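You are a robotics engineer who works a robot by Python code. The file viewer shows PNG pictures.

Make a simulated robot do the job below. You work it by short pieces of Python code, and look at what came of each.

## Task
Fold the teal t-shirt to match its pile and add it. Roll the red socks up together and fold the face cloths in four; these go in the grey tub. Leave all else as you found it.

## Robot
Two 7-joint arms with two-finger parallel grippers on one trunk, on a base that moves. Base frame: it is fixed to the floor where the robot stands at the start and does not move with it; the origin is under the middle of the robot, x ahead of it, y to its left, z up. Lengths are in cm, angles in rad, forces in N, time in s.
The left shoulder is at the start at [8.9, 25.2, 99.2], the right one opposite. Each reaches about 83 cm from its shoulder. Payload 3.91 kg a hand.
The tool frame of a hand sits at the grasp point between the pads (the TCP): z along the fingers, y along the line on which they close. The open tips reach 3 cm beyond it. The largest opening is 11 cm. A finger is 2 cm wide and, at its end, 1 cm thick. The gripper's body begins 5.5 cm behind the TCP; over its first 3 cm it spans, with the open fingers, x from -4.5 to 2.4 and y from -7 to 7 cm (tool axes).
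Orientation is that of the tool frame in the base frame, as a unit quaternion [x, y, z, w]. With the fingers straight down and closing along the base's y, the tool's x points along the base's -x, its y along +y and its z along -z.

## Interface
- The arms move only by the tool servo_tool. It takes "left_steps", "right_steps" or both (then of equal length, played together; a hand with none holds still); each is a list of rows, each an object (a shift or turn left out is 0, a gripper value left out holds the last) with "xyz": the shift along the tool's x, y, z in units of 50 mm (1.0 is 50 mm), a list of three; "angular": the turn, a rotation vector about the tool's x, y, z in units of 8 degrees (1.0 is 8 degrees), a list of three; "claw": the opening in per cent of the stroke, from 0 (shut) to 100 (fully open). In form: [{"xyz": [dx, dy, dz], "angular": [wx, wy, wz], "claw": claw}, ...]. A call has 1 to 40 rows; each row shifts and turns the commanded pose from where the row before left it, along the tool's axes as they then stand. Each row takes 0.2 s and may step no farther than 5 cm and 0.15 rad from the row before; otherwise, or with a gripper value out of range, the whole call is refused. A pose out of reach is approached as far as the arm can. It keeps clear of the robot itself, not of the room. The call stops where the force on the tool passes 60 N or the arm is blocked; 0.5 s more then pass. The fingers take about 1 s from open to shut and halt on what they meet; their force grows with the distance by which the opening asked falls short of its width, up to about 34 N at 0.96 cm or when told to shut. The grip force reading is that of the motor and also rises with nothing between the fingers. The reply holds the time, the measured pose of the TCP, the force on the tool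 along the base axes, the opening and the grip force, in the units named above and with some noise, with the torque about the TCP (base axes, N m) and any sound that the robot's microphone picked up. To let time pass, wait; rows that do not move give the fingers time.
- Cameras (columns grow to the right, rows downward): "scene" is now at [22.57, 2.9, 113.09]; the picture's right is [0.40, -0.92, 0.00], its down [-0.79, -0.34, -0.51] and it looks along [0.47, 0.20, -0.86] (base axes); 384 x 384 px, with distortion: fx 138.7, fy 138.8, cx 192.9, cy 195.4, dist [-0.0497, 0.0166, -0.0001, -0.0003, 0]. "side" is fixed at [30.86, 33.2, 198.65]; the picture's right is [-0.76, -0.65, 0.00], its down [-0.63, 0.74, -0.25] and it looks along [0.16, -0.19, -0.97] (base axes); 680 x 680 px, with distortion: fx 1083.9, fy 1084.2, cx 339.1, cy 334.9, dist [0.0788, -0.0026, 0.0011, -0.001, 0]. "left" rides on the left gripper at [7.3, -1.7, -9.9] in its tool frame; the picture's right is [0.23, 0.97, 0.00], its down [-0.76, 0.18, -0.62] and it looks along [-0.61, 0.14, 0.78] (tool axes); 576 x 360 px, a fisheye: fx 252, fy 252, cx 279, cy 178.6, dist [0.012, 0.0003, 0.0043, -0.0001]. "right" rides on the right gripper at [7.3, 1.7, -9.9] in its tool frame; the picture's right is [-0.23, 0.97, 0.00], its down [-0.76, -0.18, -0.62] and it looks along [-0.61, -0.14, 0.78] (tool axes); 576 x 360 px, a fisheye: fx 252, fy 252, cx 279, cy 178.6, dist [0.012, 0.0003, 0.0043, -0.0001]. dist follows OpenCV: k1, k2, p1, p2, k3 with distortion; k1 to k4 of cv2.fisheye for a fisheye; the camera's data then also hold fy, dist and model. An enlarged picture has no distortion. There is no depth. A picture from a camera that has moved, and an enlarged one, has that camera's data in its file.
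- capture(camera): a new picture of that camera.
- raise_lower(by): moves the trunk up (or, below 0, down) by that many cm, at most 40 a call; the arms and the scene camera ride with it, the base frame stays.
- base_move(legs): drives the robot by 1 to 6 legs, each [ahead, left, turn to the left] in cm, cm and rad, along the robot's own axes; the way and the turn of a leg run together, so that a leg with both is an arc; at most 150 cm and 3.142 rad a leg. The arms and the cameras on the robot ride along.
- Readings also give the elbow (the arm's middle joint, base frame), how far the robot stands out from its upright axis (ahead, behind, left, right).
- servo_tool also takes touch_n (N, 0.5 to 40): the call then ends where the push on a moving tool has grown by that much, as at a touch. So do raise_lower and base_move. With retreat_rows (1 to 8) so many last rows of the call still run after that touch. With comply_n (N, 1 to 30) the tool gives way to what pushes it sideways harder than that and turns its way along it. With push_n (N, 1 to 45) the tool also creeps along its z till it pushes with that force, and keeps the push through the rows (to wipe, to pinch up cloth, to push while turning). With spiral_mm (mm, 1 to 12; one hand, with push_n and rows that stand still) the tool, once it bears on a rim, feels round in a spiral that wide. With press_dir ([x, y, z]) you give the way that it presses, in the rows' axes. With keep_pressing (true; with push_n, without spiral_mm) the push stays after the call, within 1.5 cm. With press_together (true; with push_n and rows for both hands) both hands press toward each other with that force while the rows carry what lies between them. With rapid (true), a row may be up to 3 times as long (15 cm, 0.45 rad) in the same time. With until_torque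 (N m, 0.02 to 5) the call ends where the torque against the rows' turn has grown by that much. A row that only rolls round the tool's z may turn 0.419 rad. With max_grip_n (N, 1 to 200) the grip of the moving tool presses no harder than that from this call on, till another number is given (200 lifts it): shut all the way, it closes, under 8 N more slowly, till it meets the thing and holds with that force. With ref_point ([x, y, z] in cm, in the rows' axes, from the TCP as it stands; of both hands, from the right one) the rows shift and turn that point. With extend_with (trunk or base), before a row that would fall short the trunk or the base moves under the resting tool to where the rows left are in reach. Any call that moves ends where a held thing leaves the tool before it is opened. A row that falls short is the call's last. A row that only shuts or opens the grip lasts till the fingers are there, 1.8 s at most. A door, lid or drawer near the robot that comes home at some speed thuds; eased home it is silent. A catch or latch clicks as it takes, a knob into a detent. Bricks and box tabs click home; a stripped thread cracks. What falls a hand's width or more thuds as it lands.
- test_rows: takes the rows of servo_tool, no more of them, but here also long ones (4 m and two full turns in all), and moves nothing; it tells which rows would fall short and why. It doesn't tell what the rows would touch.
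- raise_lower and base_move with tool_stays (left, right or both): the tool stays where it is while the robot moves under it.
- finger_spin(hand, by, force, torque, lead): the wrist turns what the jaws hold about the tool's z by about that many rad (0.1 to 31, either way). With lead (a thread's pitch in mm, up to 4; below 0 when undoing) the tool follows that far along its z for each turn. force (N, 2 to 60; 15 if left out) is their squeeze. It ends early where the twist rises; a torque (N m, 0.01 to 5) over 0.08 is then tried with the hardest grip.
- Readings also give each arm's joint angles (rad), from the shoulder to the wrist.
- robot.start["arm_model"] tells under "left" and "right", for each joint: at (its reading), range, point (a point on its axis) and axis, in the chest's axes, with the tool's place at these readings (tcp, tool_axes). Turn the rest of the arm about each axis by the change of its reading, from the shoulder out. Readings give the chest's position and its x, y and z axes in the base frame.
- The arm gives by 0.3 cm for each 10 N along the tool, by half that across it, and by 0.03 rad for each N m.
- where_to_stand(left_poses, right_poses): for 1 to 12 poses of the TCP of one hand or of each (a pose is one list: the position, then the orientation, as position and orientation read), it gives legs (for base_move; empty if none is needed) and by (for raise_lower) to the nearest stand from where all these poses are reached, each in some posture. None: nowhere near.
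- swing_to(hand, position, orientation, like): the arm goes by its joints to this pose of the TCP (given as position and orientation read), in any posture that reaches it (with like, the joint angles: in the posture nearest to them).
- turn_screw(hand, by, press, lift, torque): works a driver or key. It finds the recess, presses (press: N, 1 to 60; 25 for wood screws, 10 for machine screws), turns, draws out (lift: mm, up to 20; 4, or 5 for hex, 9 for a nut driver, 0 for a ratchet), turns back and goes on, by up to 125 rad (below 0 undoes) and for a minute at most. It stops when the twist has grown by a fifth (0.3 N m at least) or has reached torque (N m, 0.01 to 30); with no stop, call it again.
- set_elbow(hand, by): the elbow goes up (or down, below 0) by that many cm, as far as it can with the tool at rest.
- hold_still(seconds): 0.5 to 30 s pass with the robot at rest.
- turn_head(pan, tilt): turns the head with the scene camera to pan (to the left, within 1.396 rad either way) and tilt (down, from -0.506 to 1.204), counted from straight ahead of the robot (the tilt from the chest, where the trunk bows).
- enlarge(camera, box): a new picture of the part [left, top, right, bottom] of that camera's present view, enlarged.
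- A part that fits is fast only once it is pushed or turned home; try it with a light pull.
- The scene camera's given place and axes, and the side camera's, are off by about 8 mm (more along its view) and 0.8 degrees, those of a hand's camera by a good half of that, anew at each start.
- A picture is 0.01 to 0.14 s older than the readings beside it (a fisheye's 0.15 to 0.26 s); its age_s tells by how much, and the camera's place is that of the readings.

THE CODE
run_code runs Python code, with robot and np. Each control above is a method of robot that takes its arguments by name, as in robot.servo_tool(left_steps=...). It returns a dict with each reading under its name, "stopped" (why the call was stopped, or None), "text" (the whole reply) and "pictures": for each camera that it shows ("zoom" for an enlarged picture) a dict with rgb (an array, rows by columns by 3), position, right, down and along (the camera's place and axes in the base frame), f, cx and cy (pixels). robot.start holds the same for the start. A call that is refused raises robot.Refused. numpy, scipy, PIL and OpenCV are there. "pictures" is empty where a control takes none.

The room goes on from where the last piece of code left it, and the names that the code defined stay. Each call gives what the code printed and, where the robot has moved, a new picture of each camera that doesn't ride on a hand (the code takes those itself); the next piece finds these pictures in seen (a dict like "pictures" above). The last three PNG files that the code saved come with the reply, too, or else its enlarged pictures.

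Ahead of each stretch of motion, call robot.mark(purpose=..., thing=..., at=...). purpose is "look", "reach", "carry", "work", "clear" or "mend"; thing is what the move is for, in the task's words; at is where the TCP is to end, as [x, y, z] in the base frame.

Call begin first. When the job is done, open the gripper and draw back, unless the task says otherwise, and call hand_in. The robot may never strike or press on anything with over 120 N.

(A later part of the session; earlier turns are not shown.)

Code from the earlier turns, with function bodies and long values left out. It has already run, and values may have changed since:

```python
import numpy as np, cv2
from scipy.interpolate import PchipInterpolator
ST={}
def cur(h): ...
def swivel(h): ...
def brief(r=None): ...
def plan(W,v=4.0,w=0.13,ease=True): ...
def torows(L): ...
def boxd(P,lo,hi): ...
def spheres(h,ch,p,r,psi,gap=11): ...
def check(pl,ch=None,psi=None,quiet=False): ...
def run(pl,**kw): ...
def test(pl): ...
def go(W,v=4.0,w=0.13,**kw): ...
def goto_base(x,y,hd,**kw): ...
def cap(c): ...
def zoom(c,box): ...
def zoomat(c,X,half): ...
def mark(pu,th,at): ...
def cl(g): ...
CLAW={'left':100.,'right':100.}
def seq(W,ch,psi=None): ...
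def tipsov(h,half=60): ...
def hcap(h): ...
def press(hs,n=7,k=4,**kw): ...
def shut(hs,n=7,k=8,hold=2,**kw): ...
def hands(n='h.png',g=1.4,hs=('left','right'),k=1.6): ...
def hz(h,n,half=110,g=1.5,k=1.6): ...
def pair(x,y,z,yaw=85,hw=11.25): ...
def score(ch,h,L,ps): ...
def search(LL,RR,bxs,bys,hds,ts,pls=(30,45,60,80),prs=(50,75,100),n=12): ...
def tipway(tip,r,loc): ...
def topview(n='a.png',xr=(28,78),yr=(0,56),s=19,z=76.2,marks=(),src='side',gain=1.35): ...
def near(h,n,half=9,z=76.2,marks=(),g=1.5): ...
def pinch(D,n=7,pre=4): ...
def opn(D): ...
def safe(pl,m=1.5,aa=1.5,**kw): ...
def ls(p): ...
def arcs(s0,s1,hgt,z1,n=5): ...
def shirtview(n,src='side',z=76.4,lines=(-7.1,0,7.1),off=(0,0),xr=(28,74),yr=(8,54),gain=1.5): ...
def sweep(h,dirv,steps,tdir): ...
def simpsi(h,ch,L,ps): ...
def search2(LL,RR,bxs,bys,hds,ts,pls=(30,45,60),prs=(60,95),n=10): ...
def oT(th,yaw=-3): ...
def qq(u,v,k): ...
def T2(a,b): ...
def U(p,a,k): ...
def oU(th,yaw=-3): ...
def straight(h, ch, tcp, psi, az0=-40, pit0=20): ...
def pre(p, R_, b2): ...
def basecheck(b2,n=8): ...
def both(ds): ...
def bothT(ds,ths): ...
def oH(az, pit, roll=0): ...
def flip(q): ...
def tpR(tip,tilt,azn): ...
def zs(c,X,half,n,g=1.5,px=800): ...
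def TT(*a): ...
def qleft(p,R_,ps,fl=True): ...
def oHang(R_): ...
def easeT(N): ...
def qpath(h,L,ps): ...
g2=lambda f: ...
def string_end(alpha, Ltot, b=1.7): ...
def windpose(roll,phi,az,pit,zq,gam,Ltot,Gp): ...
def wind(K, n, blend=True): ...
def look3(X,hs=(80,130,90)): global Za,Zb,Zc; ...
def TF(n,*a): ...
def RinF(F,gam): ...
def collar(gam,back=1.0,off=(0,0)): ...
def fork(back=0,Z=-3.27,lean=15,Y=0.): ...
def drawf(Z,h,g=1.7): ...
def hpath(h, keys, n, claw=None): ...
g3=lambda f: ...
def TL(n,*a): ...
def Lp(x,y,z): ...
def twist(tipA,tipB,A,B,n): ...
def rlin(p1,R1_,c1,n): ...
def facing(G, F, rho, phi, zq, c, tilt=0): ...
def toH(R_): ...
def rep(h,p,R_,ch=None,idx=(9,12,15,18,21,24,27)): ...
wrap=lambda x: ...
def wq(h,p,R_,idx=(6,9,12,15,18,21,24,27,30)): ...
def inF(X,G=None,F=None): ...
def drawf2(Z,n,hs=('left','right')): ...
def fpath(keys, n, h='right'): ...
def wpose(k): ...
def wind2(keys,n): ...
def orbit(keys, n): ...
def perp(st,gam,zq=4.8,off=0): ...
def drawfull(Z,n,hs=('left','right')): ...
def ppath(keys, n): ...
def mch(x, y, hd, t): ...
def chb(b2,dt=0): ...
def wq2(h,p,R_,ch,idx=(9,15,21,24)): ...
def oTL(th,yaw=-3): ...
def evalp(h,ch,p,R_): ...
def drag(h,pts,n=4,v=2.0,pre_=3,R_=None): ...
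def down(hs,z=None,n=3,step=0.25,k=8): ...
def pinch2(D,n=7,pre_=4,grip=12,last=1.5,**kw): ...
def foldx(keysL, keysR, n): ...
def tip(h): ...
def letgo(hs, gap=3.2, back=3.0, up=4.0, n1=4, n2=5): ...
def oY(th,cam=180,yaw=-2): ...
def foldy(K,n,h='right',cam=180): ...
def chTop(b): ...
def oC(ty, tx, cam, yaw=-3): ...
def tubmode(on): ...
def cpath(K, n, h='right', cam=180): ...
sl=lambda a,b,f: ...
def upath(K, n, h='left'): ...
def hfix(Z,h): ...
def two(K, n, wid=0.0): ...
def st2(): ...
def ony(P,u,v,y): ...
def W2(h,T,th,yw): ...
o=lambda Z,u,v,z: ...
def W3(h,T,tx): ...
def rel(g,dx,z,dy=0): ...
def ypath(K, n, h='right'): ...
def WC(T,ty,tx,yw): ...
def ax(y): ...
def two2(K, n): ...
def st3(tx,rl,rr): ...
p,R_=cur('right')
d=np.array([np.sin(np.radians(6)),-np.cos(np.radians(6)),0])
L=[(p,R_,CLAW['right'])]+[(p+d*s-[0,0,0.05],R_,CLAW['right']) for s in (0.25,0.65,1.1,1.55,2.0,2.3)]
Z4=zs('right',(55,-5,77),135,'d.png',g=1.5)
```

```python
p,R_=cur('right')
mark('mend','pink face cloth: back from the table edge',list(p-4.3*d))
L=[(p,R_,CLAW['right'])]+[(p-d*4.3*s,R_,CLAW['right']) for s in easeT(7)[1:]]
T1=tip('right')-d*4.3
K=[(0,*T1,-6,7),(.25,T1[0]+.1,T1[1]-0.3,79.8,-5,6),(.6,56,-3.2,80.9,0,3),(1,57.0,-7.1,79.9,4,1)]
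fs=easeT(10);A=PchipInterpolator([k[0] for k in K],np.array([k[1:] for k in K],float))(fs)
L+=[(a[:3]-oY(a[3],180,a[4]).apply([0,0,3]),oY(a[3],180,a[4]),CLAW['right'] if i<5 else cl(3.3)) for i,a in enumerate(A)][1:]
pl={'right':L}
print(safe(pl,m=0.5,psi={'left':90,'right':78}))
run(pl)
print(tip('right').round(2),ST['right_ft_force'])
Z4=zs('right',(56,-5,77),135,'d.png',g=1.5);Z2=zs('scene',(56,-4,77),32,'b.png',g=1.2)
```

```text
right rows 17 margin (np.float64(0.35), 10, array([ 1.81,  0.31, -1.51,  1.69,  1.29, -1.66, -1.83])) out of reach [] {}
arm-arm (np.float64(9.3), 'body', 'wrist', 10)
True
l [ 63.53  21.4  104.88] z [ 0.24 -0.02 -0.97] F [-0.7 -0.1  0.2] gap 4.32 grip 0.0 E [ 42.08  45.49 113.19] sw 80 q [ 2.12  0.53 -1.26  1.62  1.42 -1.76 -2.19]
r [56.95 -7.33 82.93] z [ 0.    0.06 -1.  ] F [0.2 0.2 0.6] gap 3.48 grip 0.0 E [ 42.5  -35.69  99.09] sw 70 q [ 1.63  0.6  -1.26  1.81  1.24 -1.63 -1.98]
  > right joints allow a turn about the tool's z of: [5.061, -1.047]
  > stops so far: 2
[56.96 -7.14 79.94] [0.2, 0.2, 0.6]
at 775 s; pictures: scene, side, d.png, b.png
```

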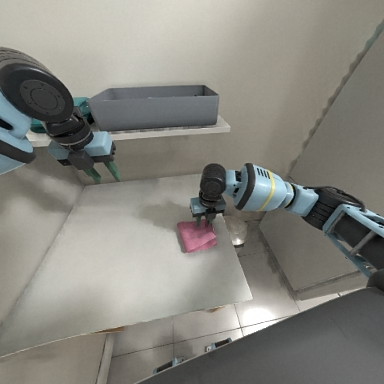

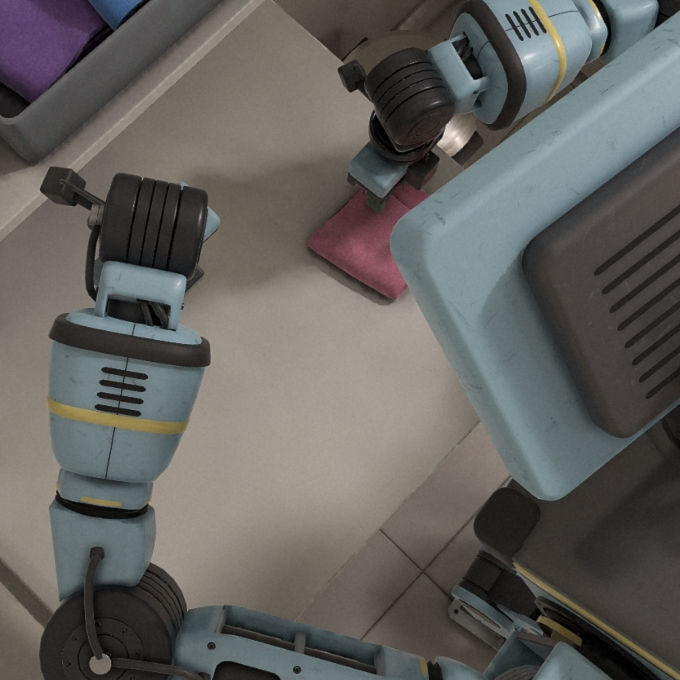

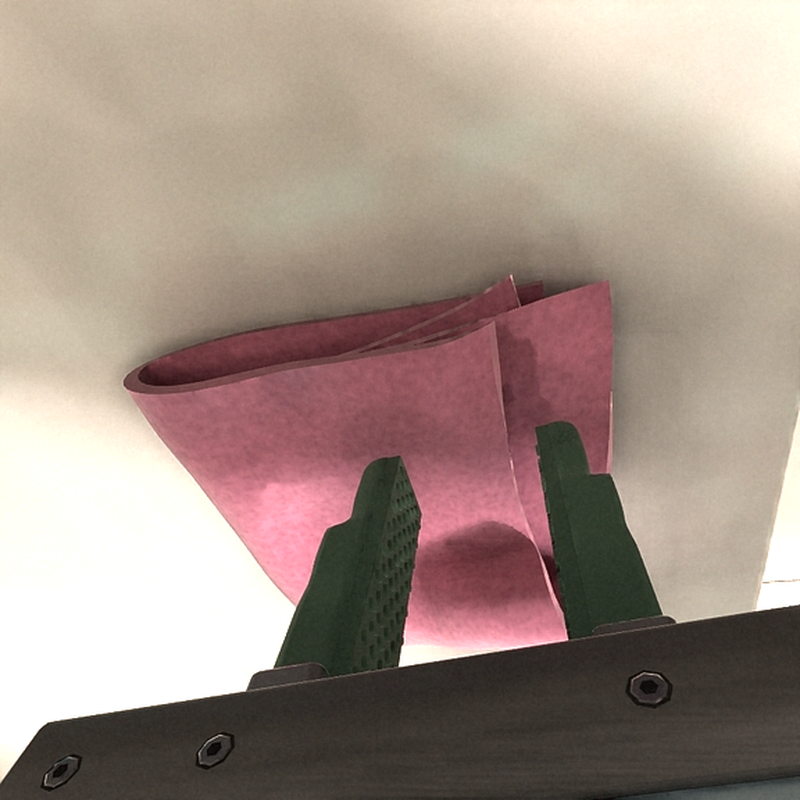

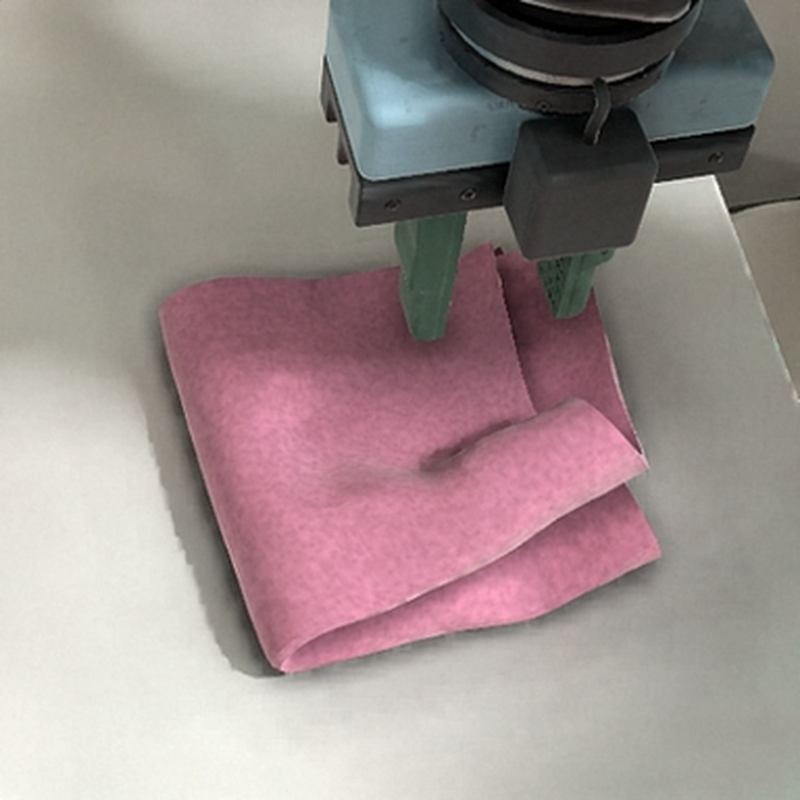

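```python
for n_,(u,v,z) in dict(TOf=(495,322,78.2),TOm=(504,410,78.0),TOn=(516,480,78.0),TIf=(609,281,76.4),TIm=(612,400,76.8),LI=(512,275,77),LO=(542,282,76.3),sf=(124,382,77.2)).items(): print(n_,o(Z4,u,v,z))
print(TT((Z4,(495,322)),(Z2,(492,241))))
```

```text
TOf [60.3 -8.2 78.2]
TOm [57.8 -8.  78. ]
TOn [55.5 -7.9 78. ]
TIf [ 60.2 -11.3  76.4]
TIm [ 57.  -11.1  76.8]
LI [61.  -8.8 77. ]
LO [60.5 -9.5 76.3]
sf [60.5  3.4 77.2]
[60.39 -8.21 78.46] [0.05, 0.05]
[60.39 -8.21 78.46]
at 775 s; pictures: none, as the robot has not moved
```

```python
p,R_=cur('right')
mark('mend','pink face cloth: edge of the outer layer',[57,-7.3,80.45])
L=[(p,R_,CLAW['right'])]+[(p-[0,0,d_],R_,CLAW['right']) for d_ in (0.5,1.0,1.5,1.85,2.1,2.25,2.4,2.52,2.64,2.76,2.88)]
run({'right':L},touch_n=1.6)
print(tip('right').round(2),ST['right_ft_force'],ST['right_ft_torque'])
Z4=zs('right',(57,-7,77.5),80,'d.png',g=1.7);Z2=zs('scene',(57,-7,77),22,'b.png',g=1.4)
```

```text
STOPPED: stopped in row 10 (right hand): the force on the tool changed by as much as was asked; the commanded pose now lies on the row's line, as far along as the tool got
l [ 63.53  21.42 104.88] z [ 0.24 -0.02 -0.97] F [-0.4 -0.1  0.2] gap 4.32 grip 0.0 E [ 42.08  45.49 113.19] sw 80 q [ 2.12  0.53 -1.26  1.62  1.42 -1.76 -2.19]
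r [56.97 -7.27 80.38] z [ 0.    0.06 -1.  ] F [0.5 0.4 1.9] gap 3.19 grip 0.1 E [ 42.08 -35.61  97.99] sw 70 q [ 1.59  0.59 -1.28  1.78  1.2  -1.59 -2.  ]
  > right joints allow a turn about the tool's z of: [5.236, -1.047]
  > stops so far: 2
  > stopped in row 10 (right hand): the force on the tool changed by as much as was asked; the commanded pose now lies on the row's line, as far along as the tool got
[56.98 -7.08 77.39] [0.5, 0.4, 1.9] [-0.06, 0.01, 0.0]
at 777 s; pictures: scene, side, d.png, b.png
```

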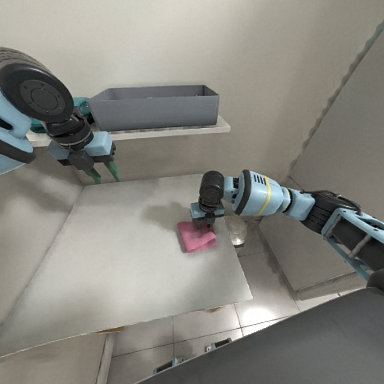

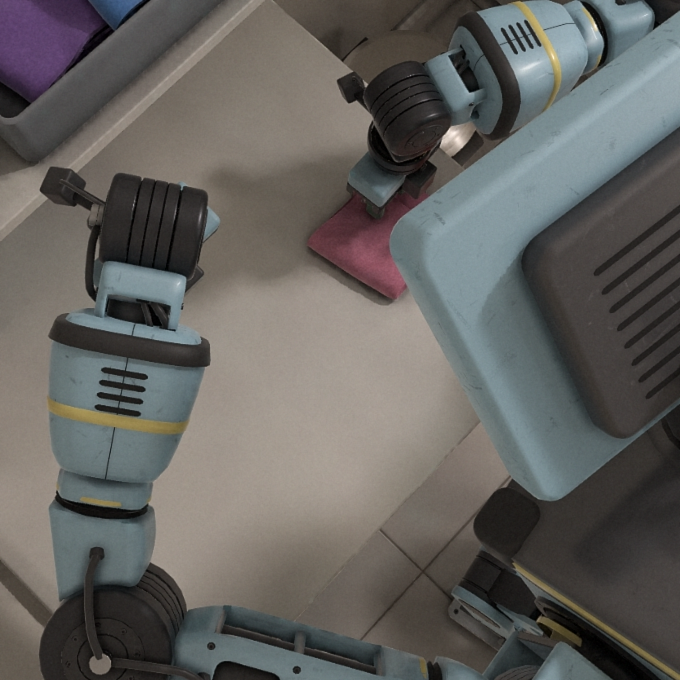

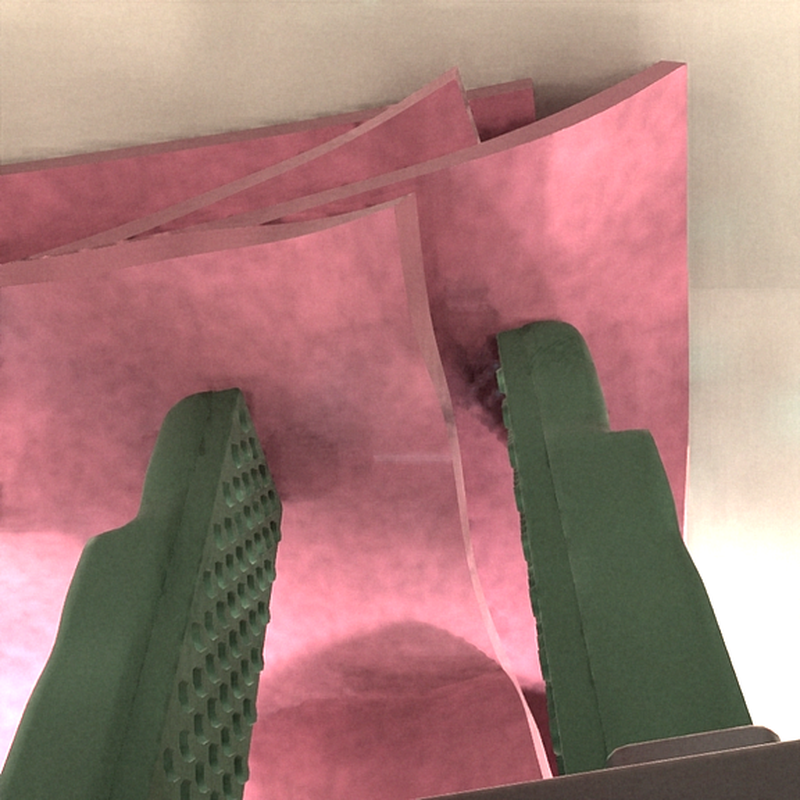

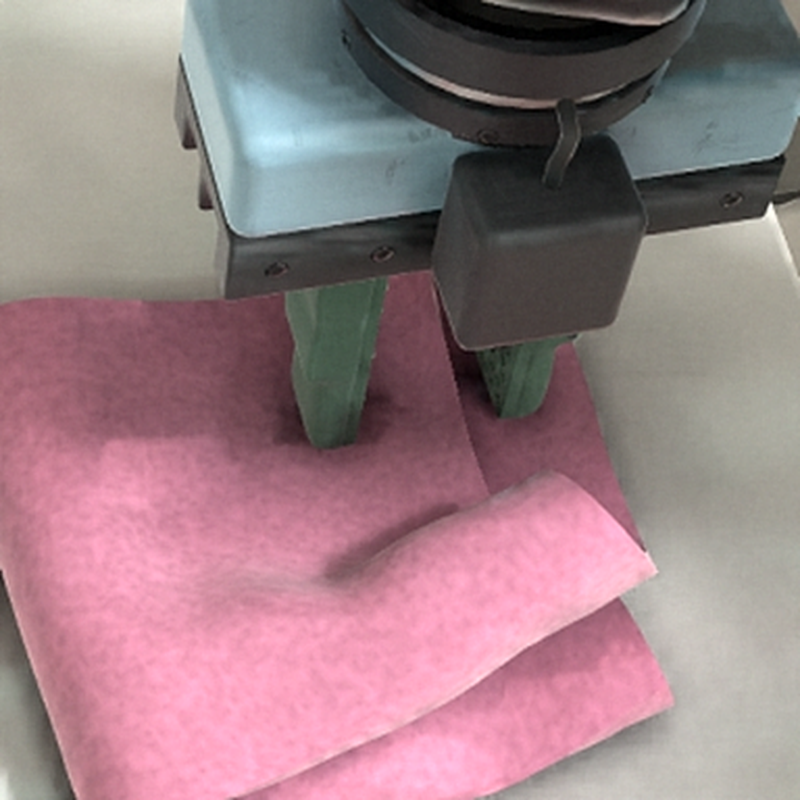

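```python
p,R_=cur('right');g0=ST['right_finger_gap'];yv=R_.apply([0,1,0]);yv=yv if yv[1]>0 else -yv
mark('mend','pink face cloth: edge of the outer layer',list(p+yv*1.3))
L=[(p,R_,CLAW['right'])]+[(p+yv*(g0-g)/2,R_,cl(g)) for g in (2.75,2.3,1.85,1.4)]
run({'right':L},max_grip_n=12)
print(tip('right').round(2),ST['right_ft_force'],ST['right_ft_torque'])
Z4=zs('right',(57,-7,77.5),80,'d.png',g=1.7);Z2=zs('scene',(57,-7,77),22,'b.png',g=1.4)
```

```text
l [ 63.53  21.41 104.88] z [ 0.24 -0.02 -0.97] F [-0.6  0.   0.2] gap 4.32 grip 0.1 E [ 42.08  45.49 113.19] sw 80 q [ 2.12  0.53 -1.26  1.62  1.42 -1.76 -2.19]
r [57.03 -6.4  80.42] z [ 0.    0.06 -1.  ] F [0.2 0.3 2.3] gap 1.54 grip 1.1 E [ 42.52 -34.78  97.9 ] sw 70 q [ 1.59  0.57 -1.29  1.77  1.2  -1.6  -1.98]
  > right joints allow a turn about the tool's z of: [5.236, -1.047]
  > stops so far: 2
[57.03 -6.21 77.43] [0.2, 0.3, 2.3] [-0.04, 0.0, 0.01]
at 779 s; pictures: scene, side, d.png, b.png
```

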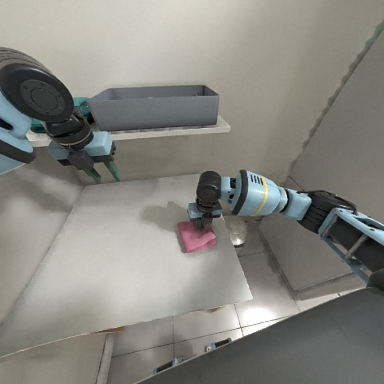

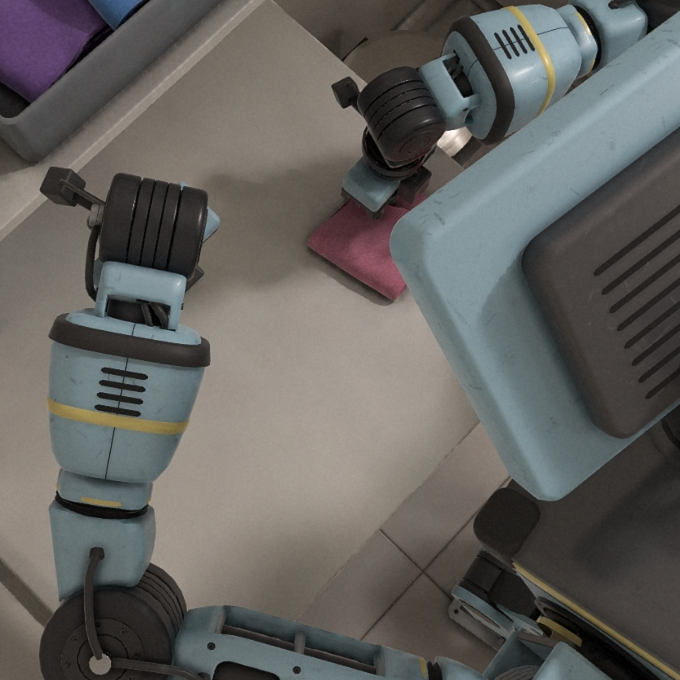

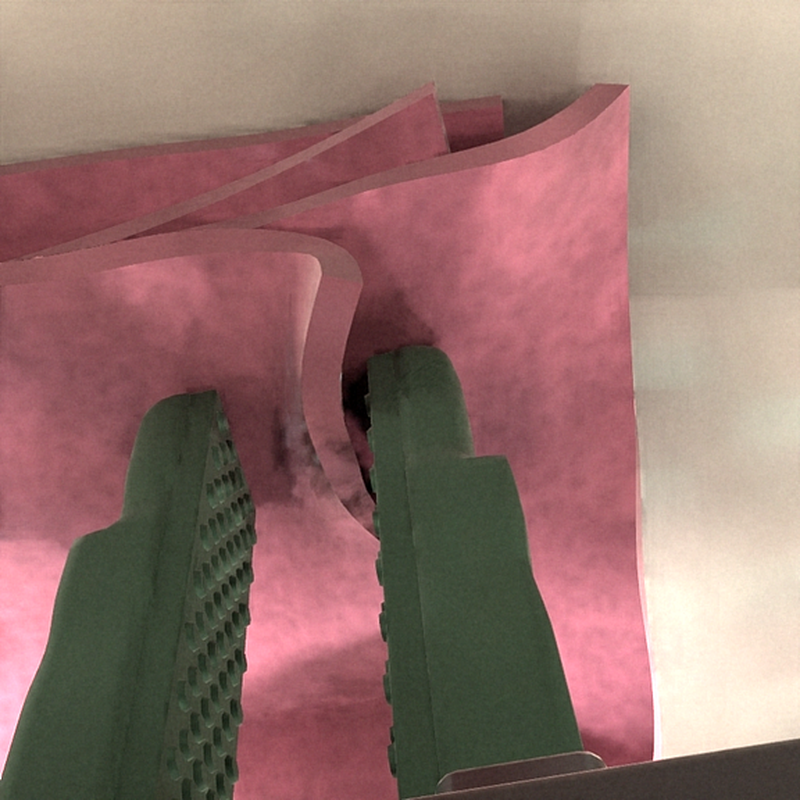

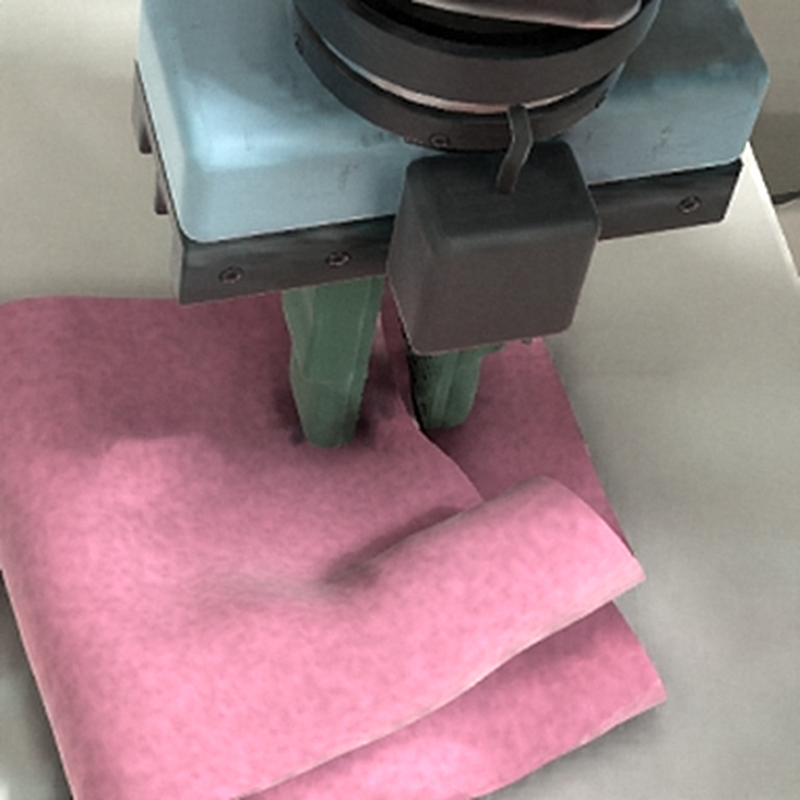

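```python
p,R_=cur('right')
L=[(p,R_,CLAW['right']),(p+yv*0.3,R_,0.),(p+yv*0.55,R_,0.),(p+yv*0.55,R_,0.),(p+yv*0.55,R_,0.)]
run({'right':L},max_grip_n=12)
print(ST['right_finger_gap'])
if ST['right_finger_gap']>0.08:
    T0=tip('right');print(T0.round(2))
    mark('mend','pink face cloth: draw the outer layer even',[57,-10.5,81])
    K=[(0,*T0,3.6,1),(.35,57.05,T0[1]-0.6,78.3,10,1),(1,57.15,T0[1]-3.3,78.5,28,1)]
    pl=ypath(K,8);run(pl)
print(tip('right').round(2))
Z4=zs('right',(56,-5,77),135,'d.png',g=1.5);Z2=zs('scene',(56,-4,77),32,'b.png',g=1.2);Z=zs('side',(56,-4,77),85,'a.png')
```

```text
l [ 63.52  21.42 104.88] z [ 0.24 -0.02 -0.97] F [-0.5  0.   0.2] gap 4.32 grip 0.2 E [ 42.08  45.49 113.19] sw 80 q [ 2.12  0.53 -1.26  1.62  1.42 -1.76 -2.19]
r [56.97 -5.85 80.55] z [ 0.    0.06 -1.  ] F [0.1 0.9 3.1] gap 0.27 grip 34.2 E [ 42.69 -34.39  97.88] sw 70 q [ 1.6   0.56 -1.29  1.76  1.2  -1.6  -1.98]
  > right joints allow a turn about the tool's z of: [5.236, -1.047]
  > stops so far: 2
0.27
[56.98 -5.66 77.56]
right start off [-0. -0. -0.] max step 0.077
l [ 63.54  21.43 104.87] z [ 0.24 -0.02 -0.97] F [-0.6  0.1  0.4] gap 4.32 grip 0.1 E [ 42.08  45.49 113.19] sw 80 q [ 2.12  0.53 -1.26  1.62  1.42 -1.76 -2.19]
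r [ 57.19 -10.37  81.06] z [-0.    0.47 -0.88] F [0.  0.5 1. ] gap 0.3 grip 13.4 E [ 36.49 -42.1   96.7 ] sw 70 q [ 1.41  0.81 -1.07  1.82  1.45 -1.27 -2.28]
  > right joints allow a turn about the tool's z of: [5.236, -0.698]
  > stops so far: 2
[57.18 -8.97 78.41]
at 782 s; pictures: scene, side, d.png, b.png, a.png
```

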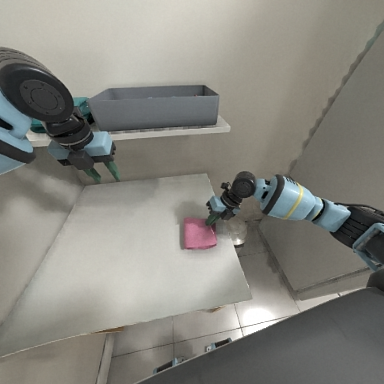

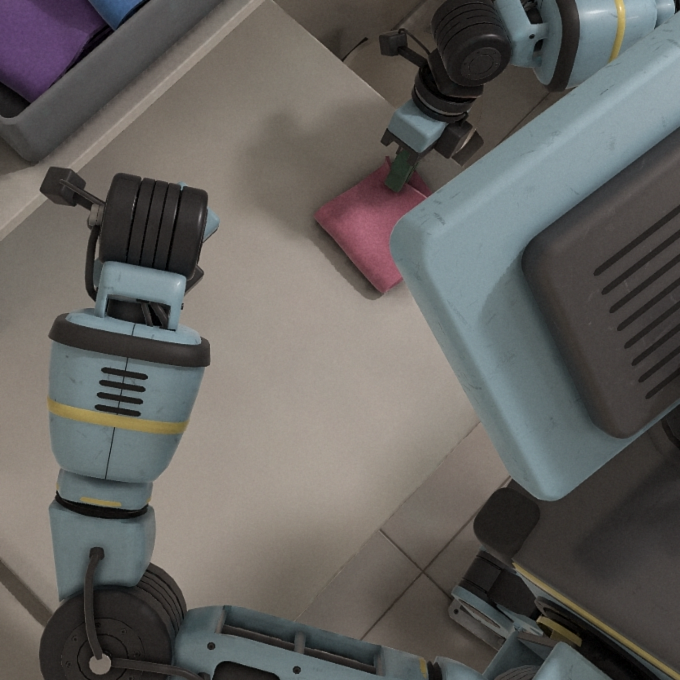

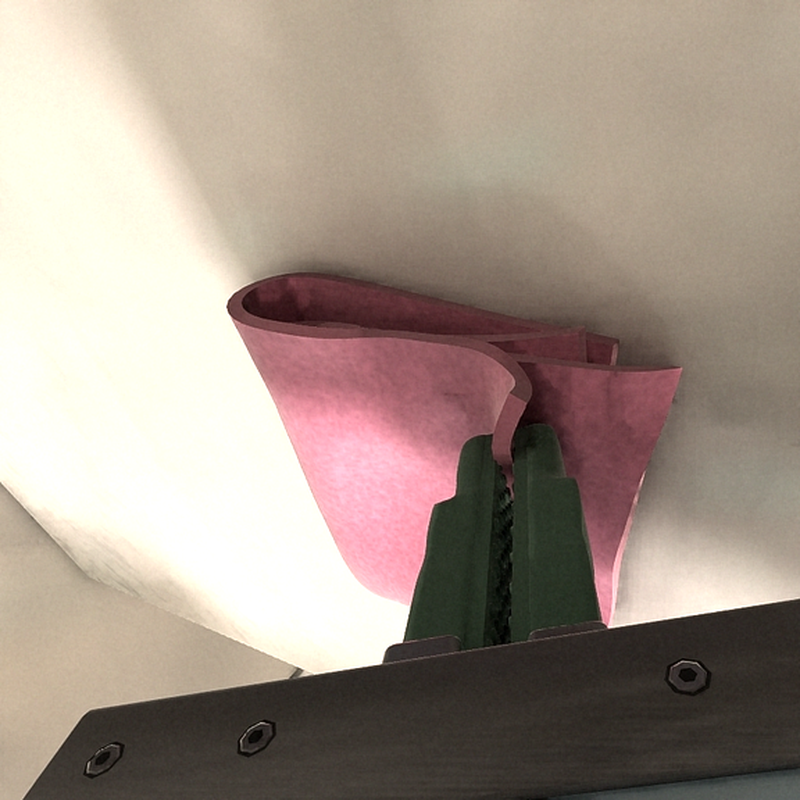

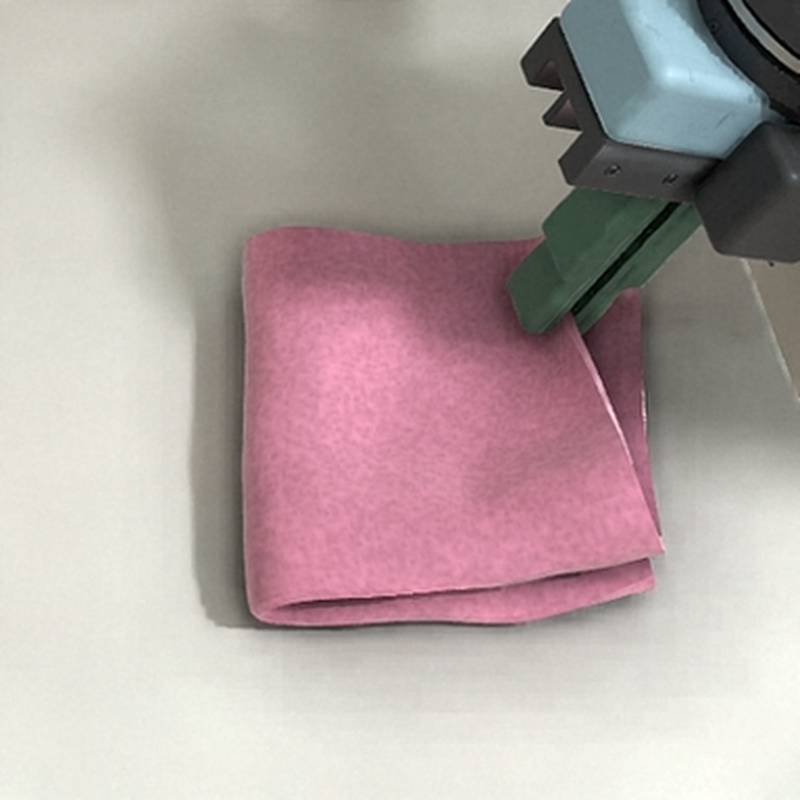

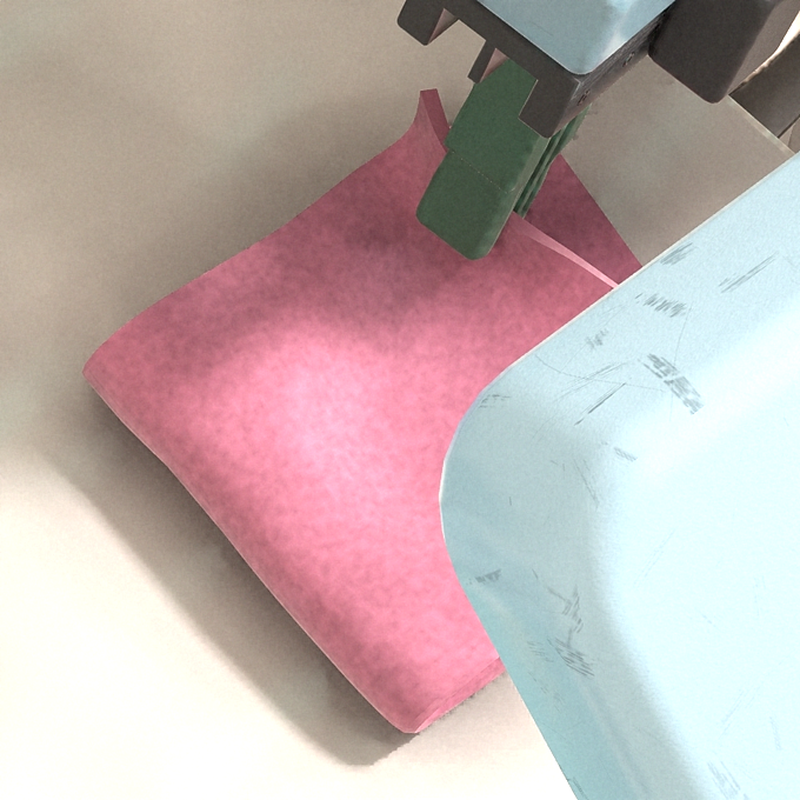

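```python
for n_,(u,v,z) in dict(TOf=(530,402,79.6),TIf=(682,367,76.5),TIm=(645,475,76.8),TIn=(618,590,77.2),LI=(585,328,77),LO=(618,342,76.3),sf=(228,308,77.3),sn=(365,590,77),innerloop=(330,322,77.2)).items(): print(n_,o(Z4,u,v,z))
for n_,(u,v,z) in dict(topnear=(664,550,77.3),lownear=(653,588,76),sn=(250,610,76),sf=(243,245,76.6),TIm=(643,400,76.2)).items(): print('scene',n_,o(Z2,u,v,z))
Z3=zs('left',(56,-5,77),55,'c.png',g=1.3)
```

```text
TOf [ 59.7 -10.5  79.6]
TIf [ 59.  -13.   76.5]
TIm [ 56.  -11.9  76.8]
TIn [ 51.6 -10.8  77.2]
LI [ 60.2 -10.8  77. ]
LO [ 59.6 -11.3  76.3]
sf [61.6  1.7 77.3]
sn [47.6  3.3 77. ]
innerloop [60.8 -2.6 77.2]
scene topnear [ 49.1 -10.7  77.3]
scene lownear [ 48.6 -10.4  76. ]
scene sn [50.4  1.9 76. ]
scene sf [63.2  0.1 76.6]
scene TIm [ 54.7 -12.   76.2]
at 782 s; pictures: c.png
```

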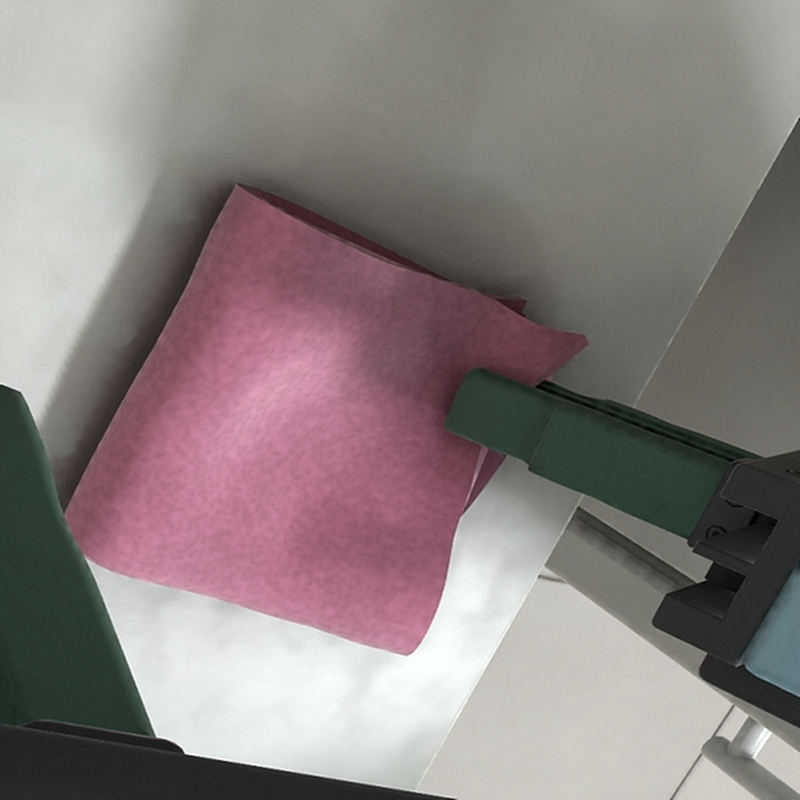

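```python
mark('clear','pink face cloth',[57.2,-11.5,85.3])
pl=letgo(['right'],gap=3.0,back=3.0,up=1.0,n1=3,n2=5);safe(pl,m=0.5,psi={'left':90,'right':70});run(pl)
Z=zs('side',(56,-4,77),85,'a.png');Z2=zs('scene',(56,-4,77),32,'b.png',g=1.2);Z4=zs('right',(56,-5,77),125,'d.png',g=1.5)
```

```text
right rows 8 margin (np.float64(0.65), 8, array([ 1.46,  0.83, -1.03,  1.86,  1.49, -1.34, -2.23])) out of reach [] {}
arm-arm (np.float64(27.6), 'body', 'body', 8)
l [ 63.54  21.42 104.88] z [ 0.24 -0.02 -0.97] F [-0.7  0.   0.3] gap 4.32 grip 0.0 E [ 42.08  45.49 113.19] sw 80 q [ 2.12  0.53 -1.26  1.62  1.42 -1.76 -2.19]
r [ 57.25 -10.57  85.31] z [-0.01  0.47 -0.88] F [-0.1  0.5  0.8] gap 3.02 grip 0.0 E [ 37.12 -42.4   98.2 ] sw 70 q [ 1.47  0.83 -1.03  1.85  1.5  -1.35 -2.23]
  > right joints allow a turn about the tool's z of: [5.236, -0.698]
  > stops so far: 2
at 784 s; pictures: scene, side, a.png, b.png, d.png
```

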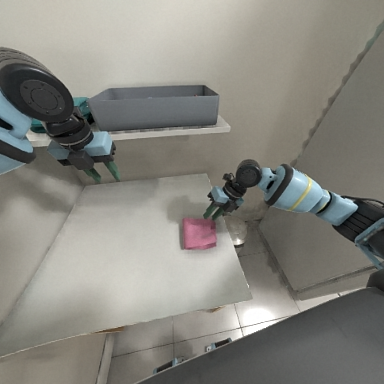

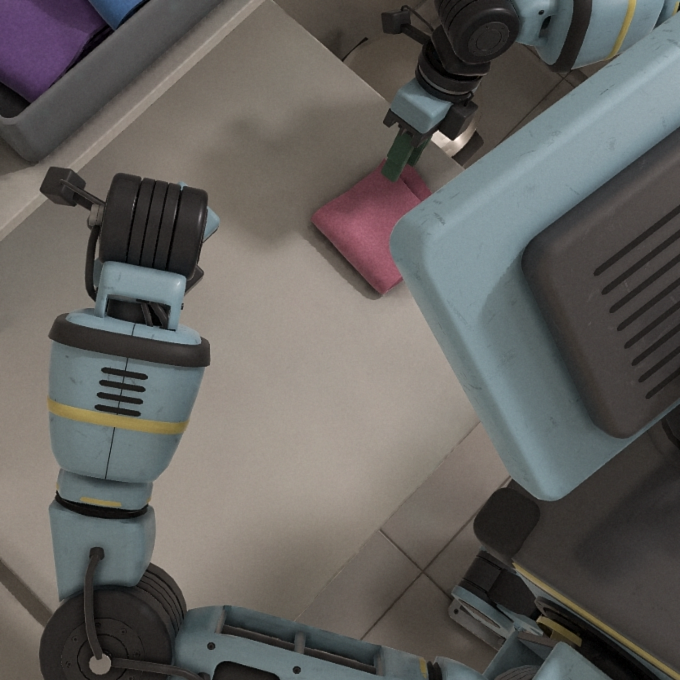

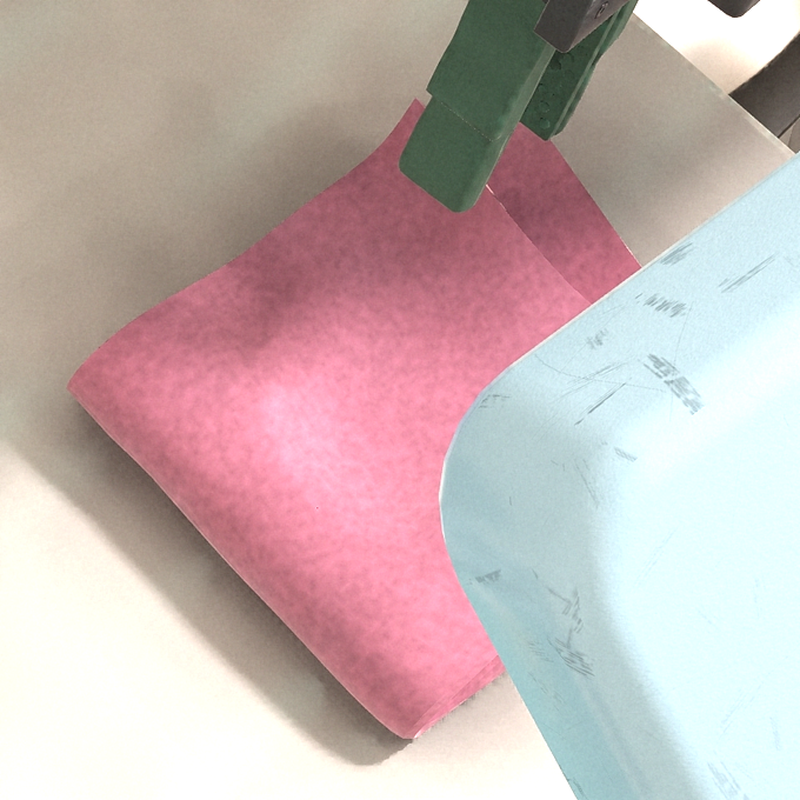

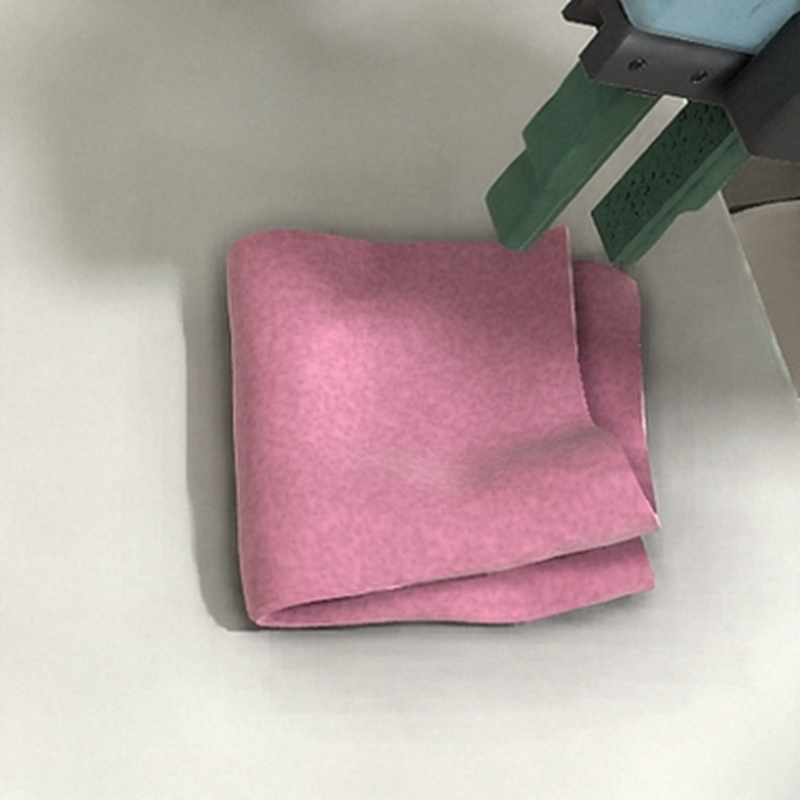

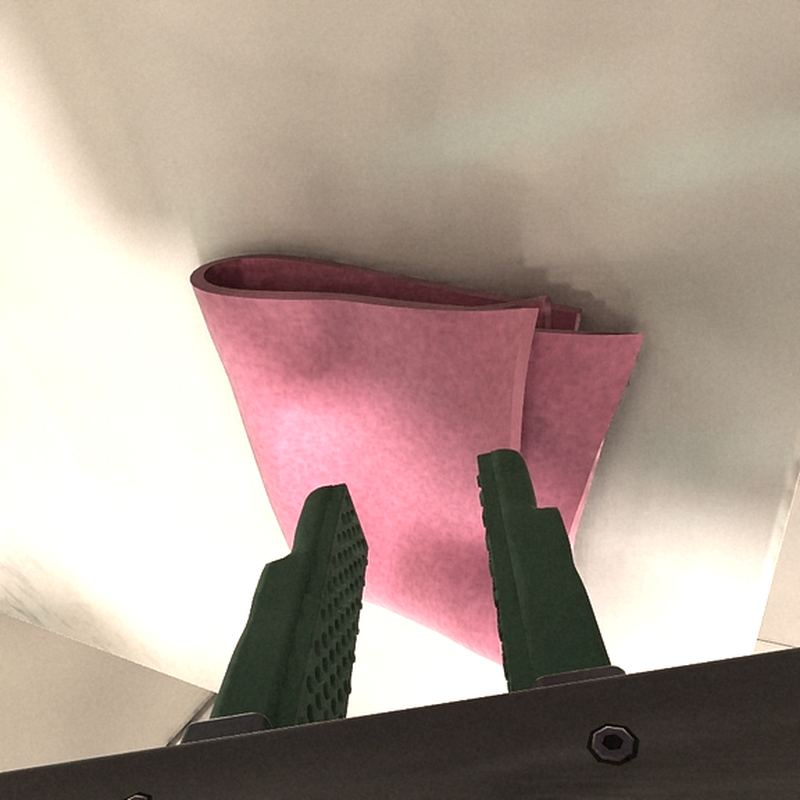

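```python
print('TOf',TT((Z4,(537,308)),(Z2,(567,227)),(Z,(416,99))))
print('sf',TT((Z4,(191,280)),(Z2,(227,255)),(Z,(67,387))))
print('sn',TT((Z2,(255,620)),(Z,(412,738))))
for n_,(u,v,z) in dict(TOf=(537,308,78.3),TOm=(519,445,78.0),TIf=(642,334,76.5),TIm=(600,450,76.8),LI=(549,297,77),LO=(581,309,76.3),sf=(191,280,77.3),sm=(255,455,77.1)).items(): print(n_,o(Z4,u,v,z))
for n_,(u,v,z) in dict(topnear=(660,528,77.8),lownear=(653,588,76),TIf=(637,282,75.6),TOm=(586,410,77.2)).items(): print('scene',n_,o(Z2,u,v,z))
Zt=zs('side',(83,5,115),190,'a.png')
```

```text
[ 60.52 -10.61  78.2 ] [0.34, 0.3, 0.53]
TOf [ 60.52 -10.61  78.2 ]
[62.17  1.11 77.85] [0.26, 0.29, 0.44]
sf [62.17  1.11 77.85]
[50.62  1.9  74.51] [0.11, 0.11]
sn [50.62  1.9  74.51]
TOf [ 60.3 -10.8  78.3]
TOm [56.4 -9.7 78. ]
TIf [ 58.9 -12.9  76.5]
TIm [ 55.6 -11.8  76.8]
LI [ 60.1 -10.7  77. ]
LO [ 59.5 -11.3  76.3]
sf [61.8  1.8 77.3]
sm [55.   2.6 77.1]
scene topnear [ 49.6 -10.7  77.8]
scene lownear [ 48.6 -10.4  76. ]
scene TIf [ 59.5 -13.4  75.6]
scene TOm [54.2 -9.8 77.2]
at 784 s; pictures: a.png
```

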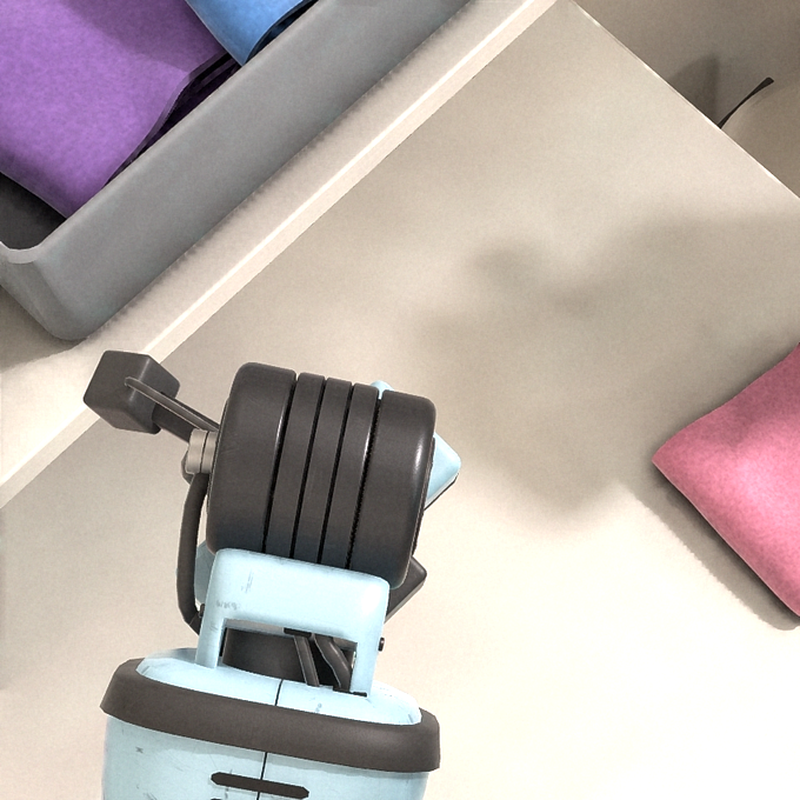

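```python
T0=tip('right')
K=[(0,*T0,28,1),(.5,56.3,-3.8,82.8,8,-3),(1,55.6,0.5,80.3,-11,-7)]
pl=ypath(K,10)
pl['right']=[(a,b,c if i<1 else cl(4.9)) for i,(a,b,c) in enumerate(pl['right'])]
ok=safe(pl,psi={'left':90,'right':78})
if ok:
    mark('reach','pink face cloth: its spine',[55.6,1.1,79.7])
    run(pl)
    print(tip('right').round(2))
    Z4=zs('right',(55,-3,77),125,'d.png',g=1.5);Z2=zs('scene',(56,-3,77),32,'b.png',g=1.2)
```

```text
right start off [ 0. -0. -0.] max step 0.08
right rows 10 margin (np.float64(0.24), 10, array([ 1.82,  0.26, -1.5 ,  1.6 ,  1.3 , -1.77, -1.65])) out of reach [] {}
arm-arm (np.float64(7.9), 'body', 'wrist', 10)
l [ 63.53  21.39 104.89] z [ 0.24 -0.02 -0.97] F [-0.7 -0.1  0.3] gap 4.32 grip 0.1 E [ 42.1   45.5  113.09] sw 75 q [ 2.12  0.53 -1.26  1.62  1.42 -1.76 -2.19]
r [55.68  1.11 83.28] z [-0.02 -0.19 -0.98] F [0.3 0.3 0.6] gap 4.94 grip 0.1 E [ 47.11 -24.78 102.12] sw 80 q [ 1.8   0.26 -1.49  1.6   1.28 -1.78 -1.65]
  > right joints allow a turn about the tool's z of: [4.712, -1.396]
  > stops so far: 2
[55.63  0.53 80.34]
at 786 s; pictures: scene, side, d.png, b.png
```

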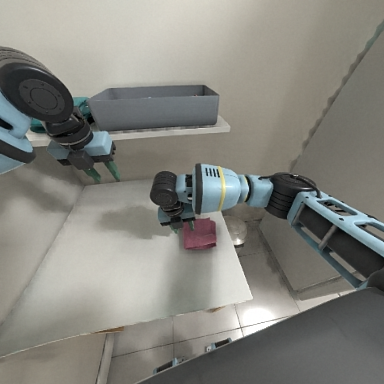

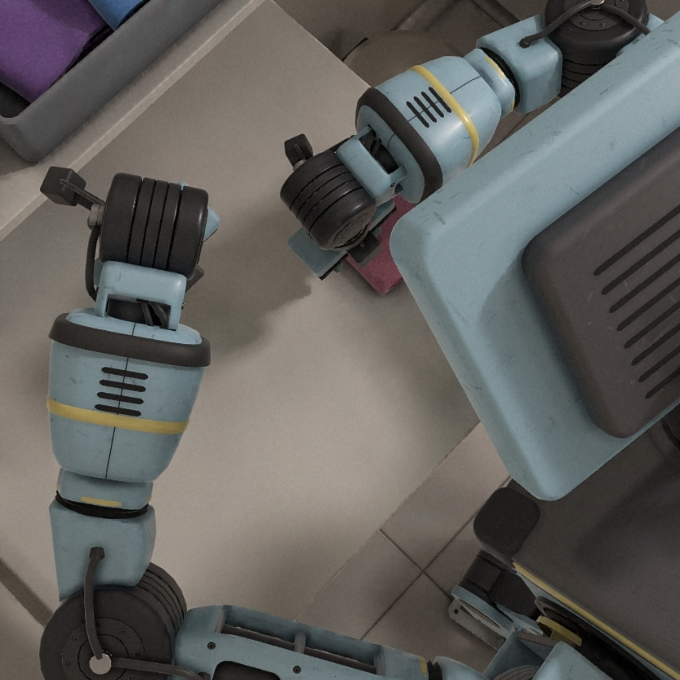

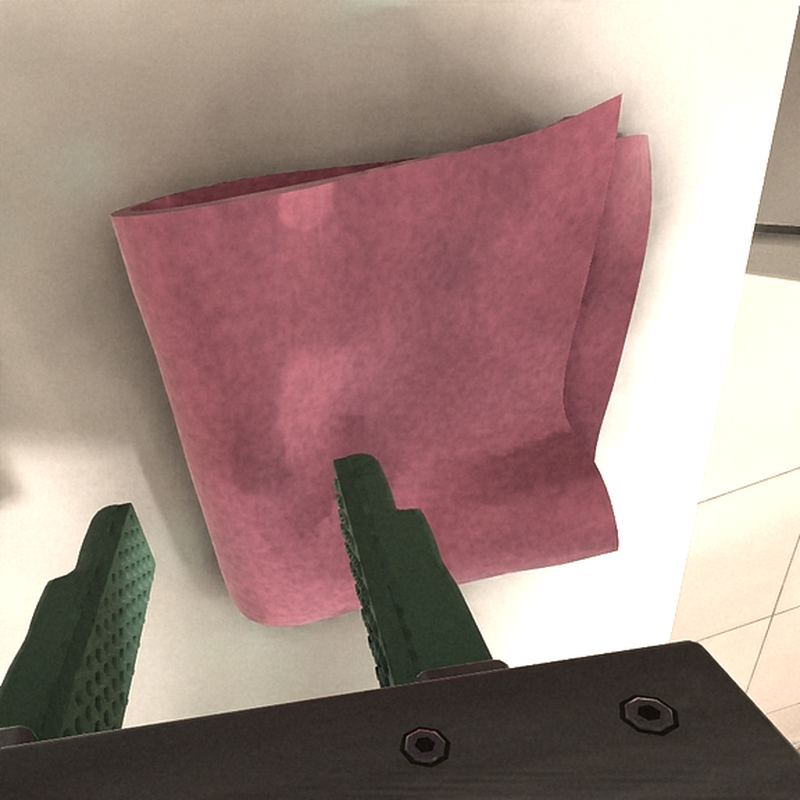

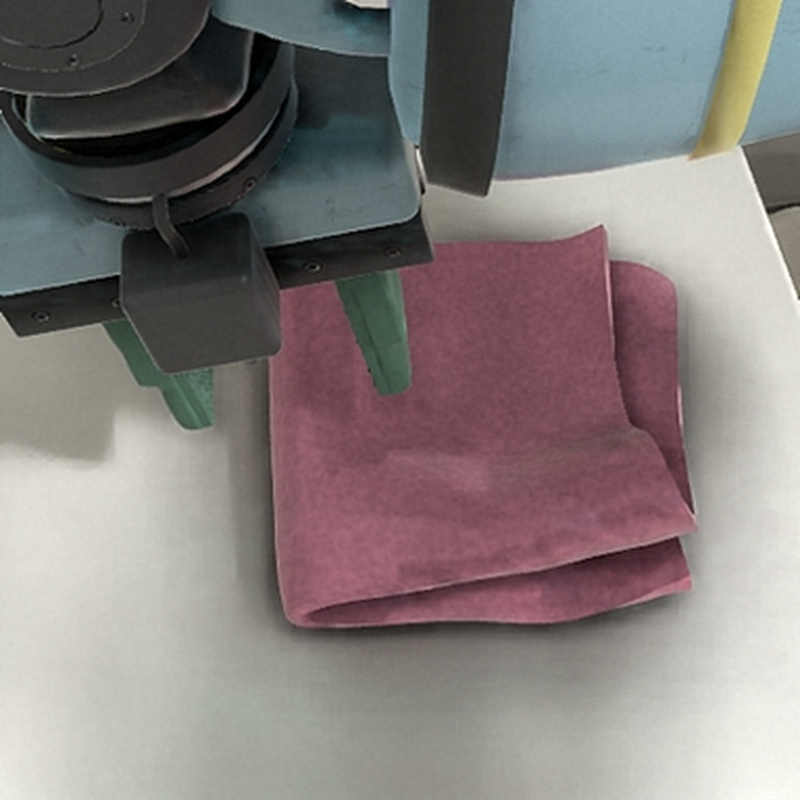

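```python
for n_,(u,v,z) in dict(sf=(111,214,77.5),s1=(150,335,77.3),sm=(184,450,77.2),s3=(213,545,77.1),sn=(240,610,77),TOf=(622,94,78.2),TIf=(648,137,76.5),tube=(618,550,78.5)).items(): print(n_,o(Z4,u,v,z))
p,R_=cur('right');print((p+R_.apply([0,2.47,3])).round(2),(p+R_.apply([0,-2.47,3])).round(2))
```

```text
sf [62.4  0.5 77.5]
s1 [59.8  0.8 77.3]
sm [56.6  1.3 77.2]
s3 [53.3  1.8 77.1]
sn [50.4  1.9 77. ]
TOf [ 60.4 -10.9  78.2]
TIf [ 59.  -12.9  76.5]
tube [ 47.5 -11.1  78.5]
[55.33 -1.87 80.81] [55.93  2.94 79.86]
at 786 s; pictures: none, as the robot has not moved
```

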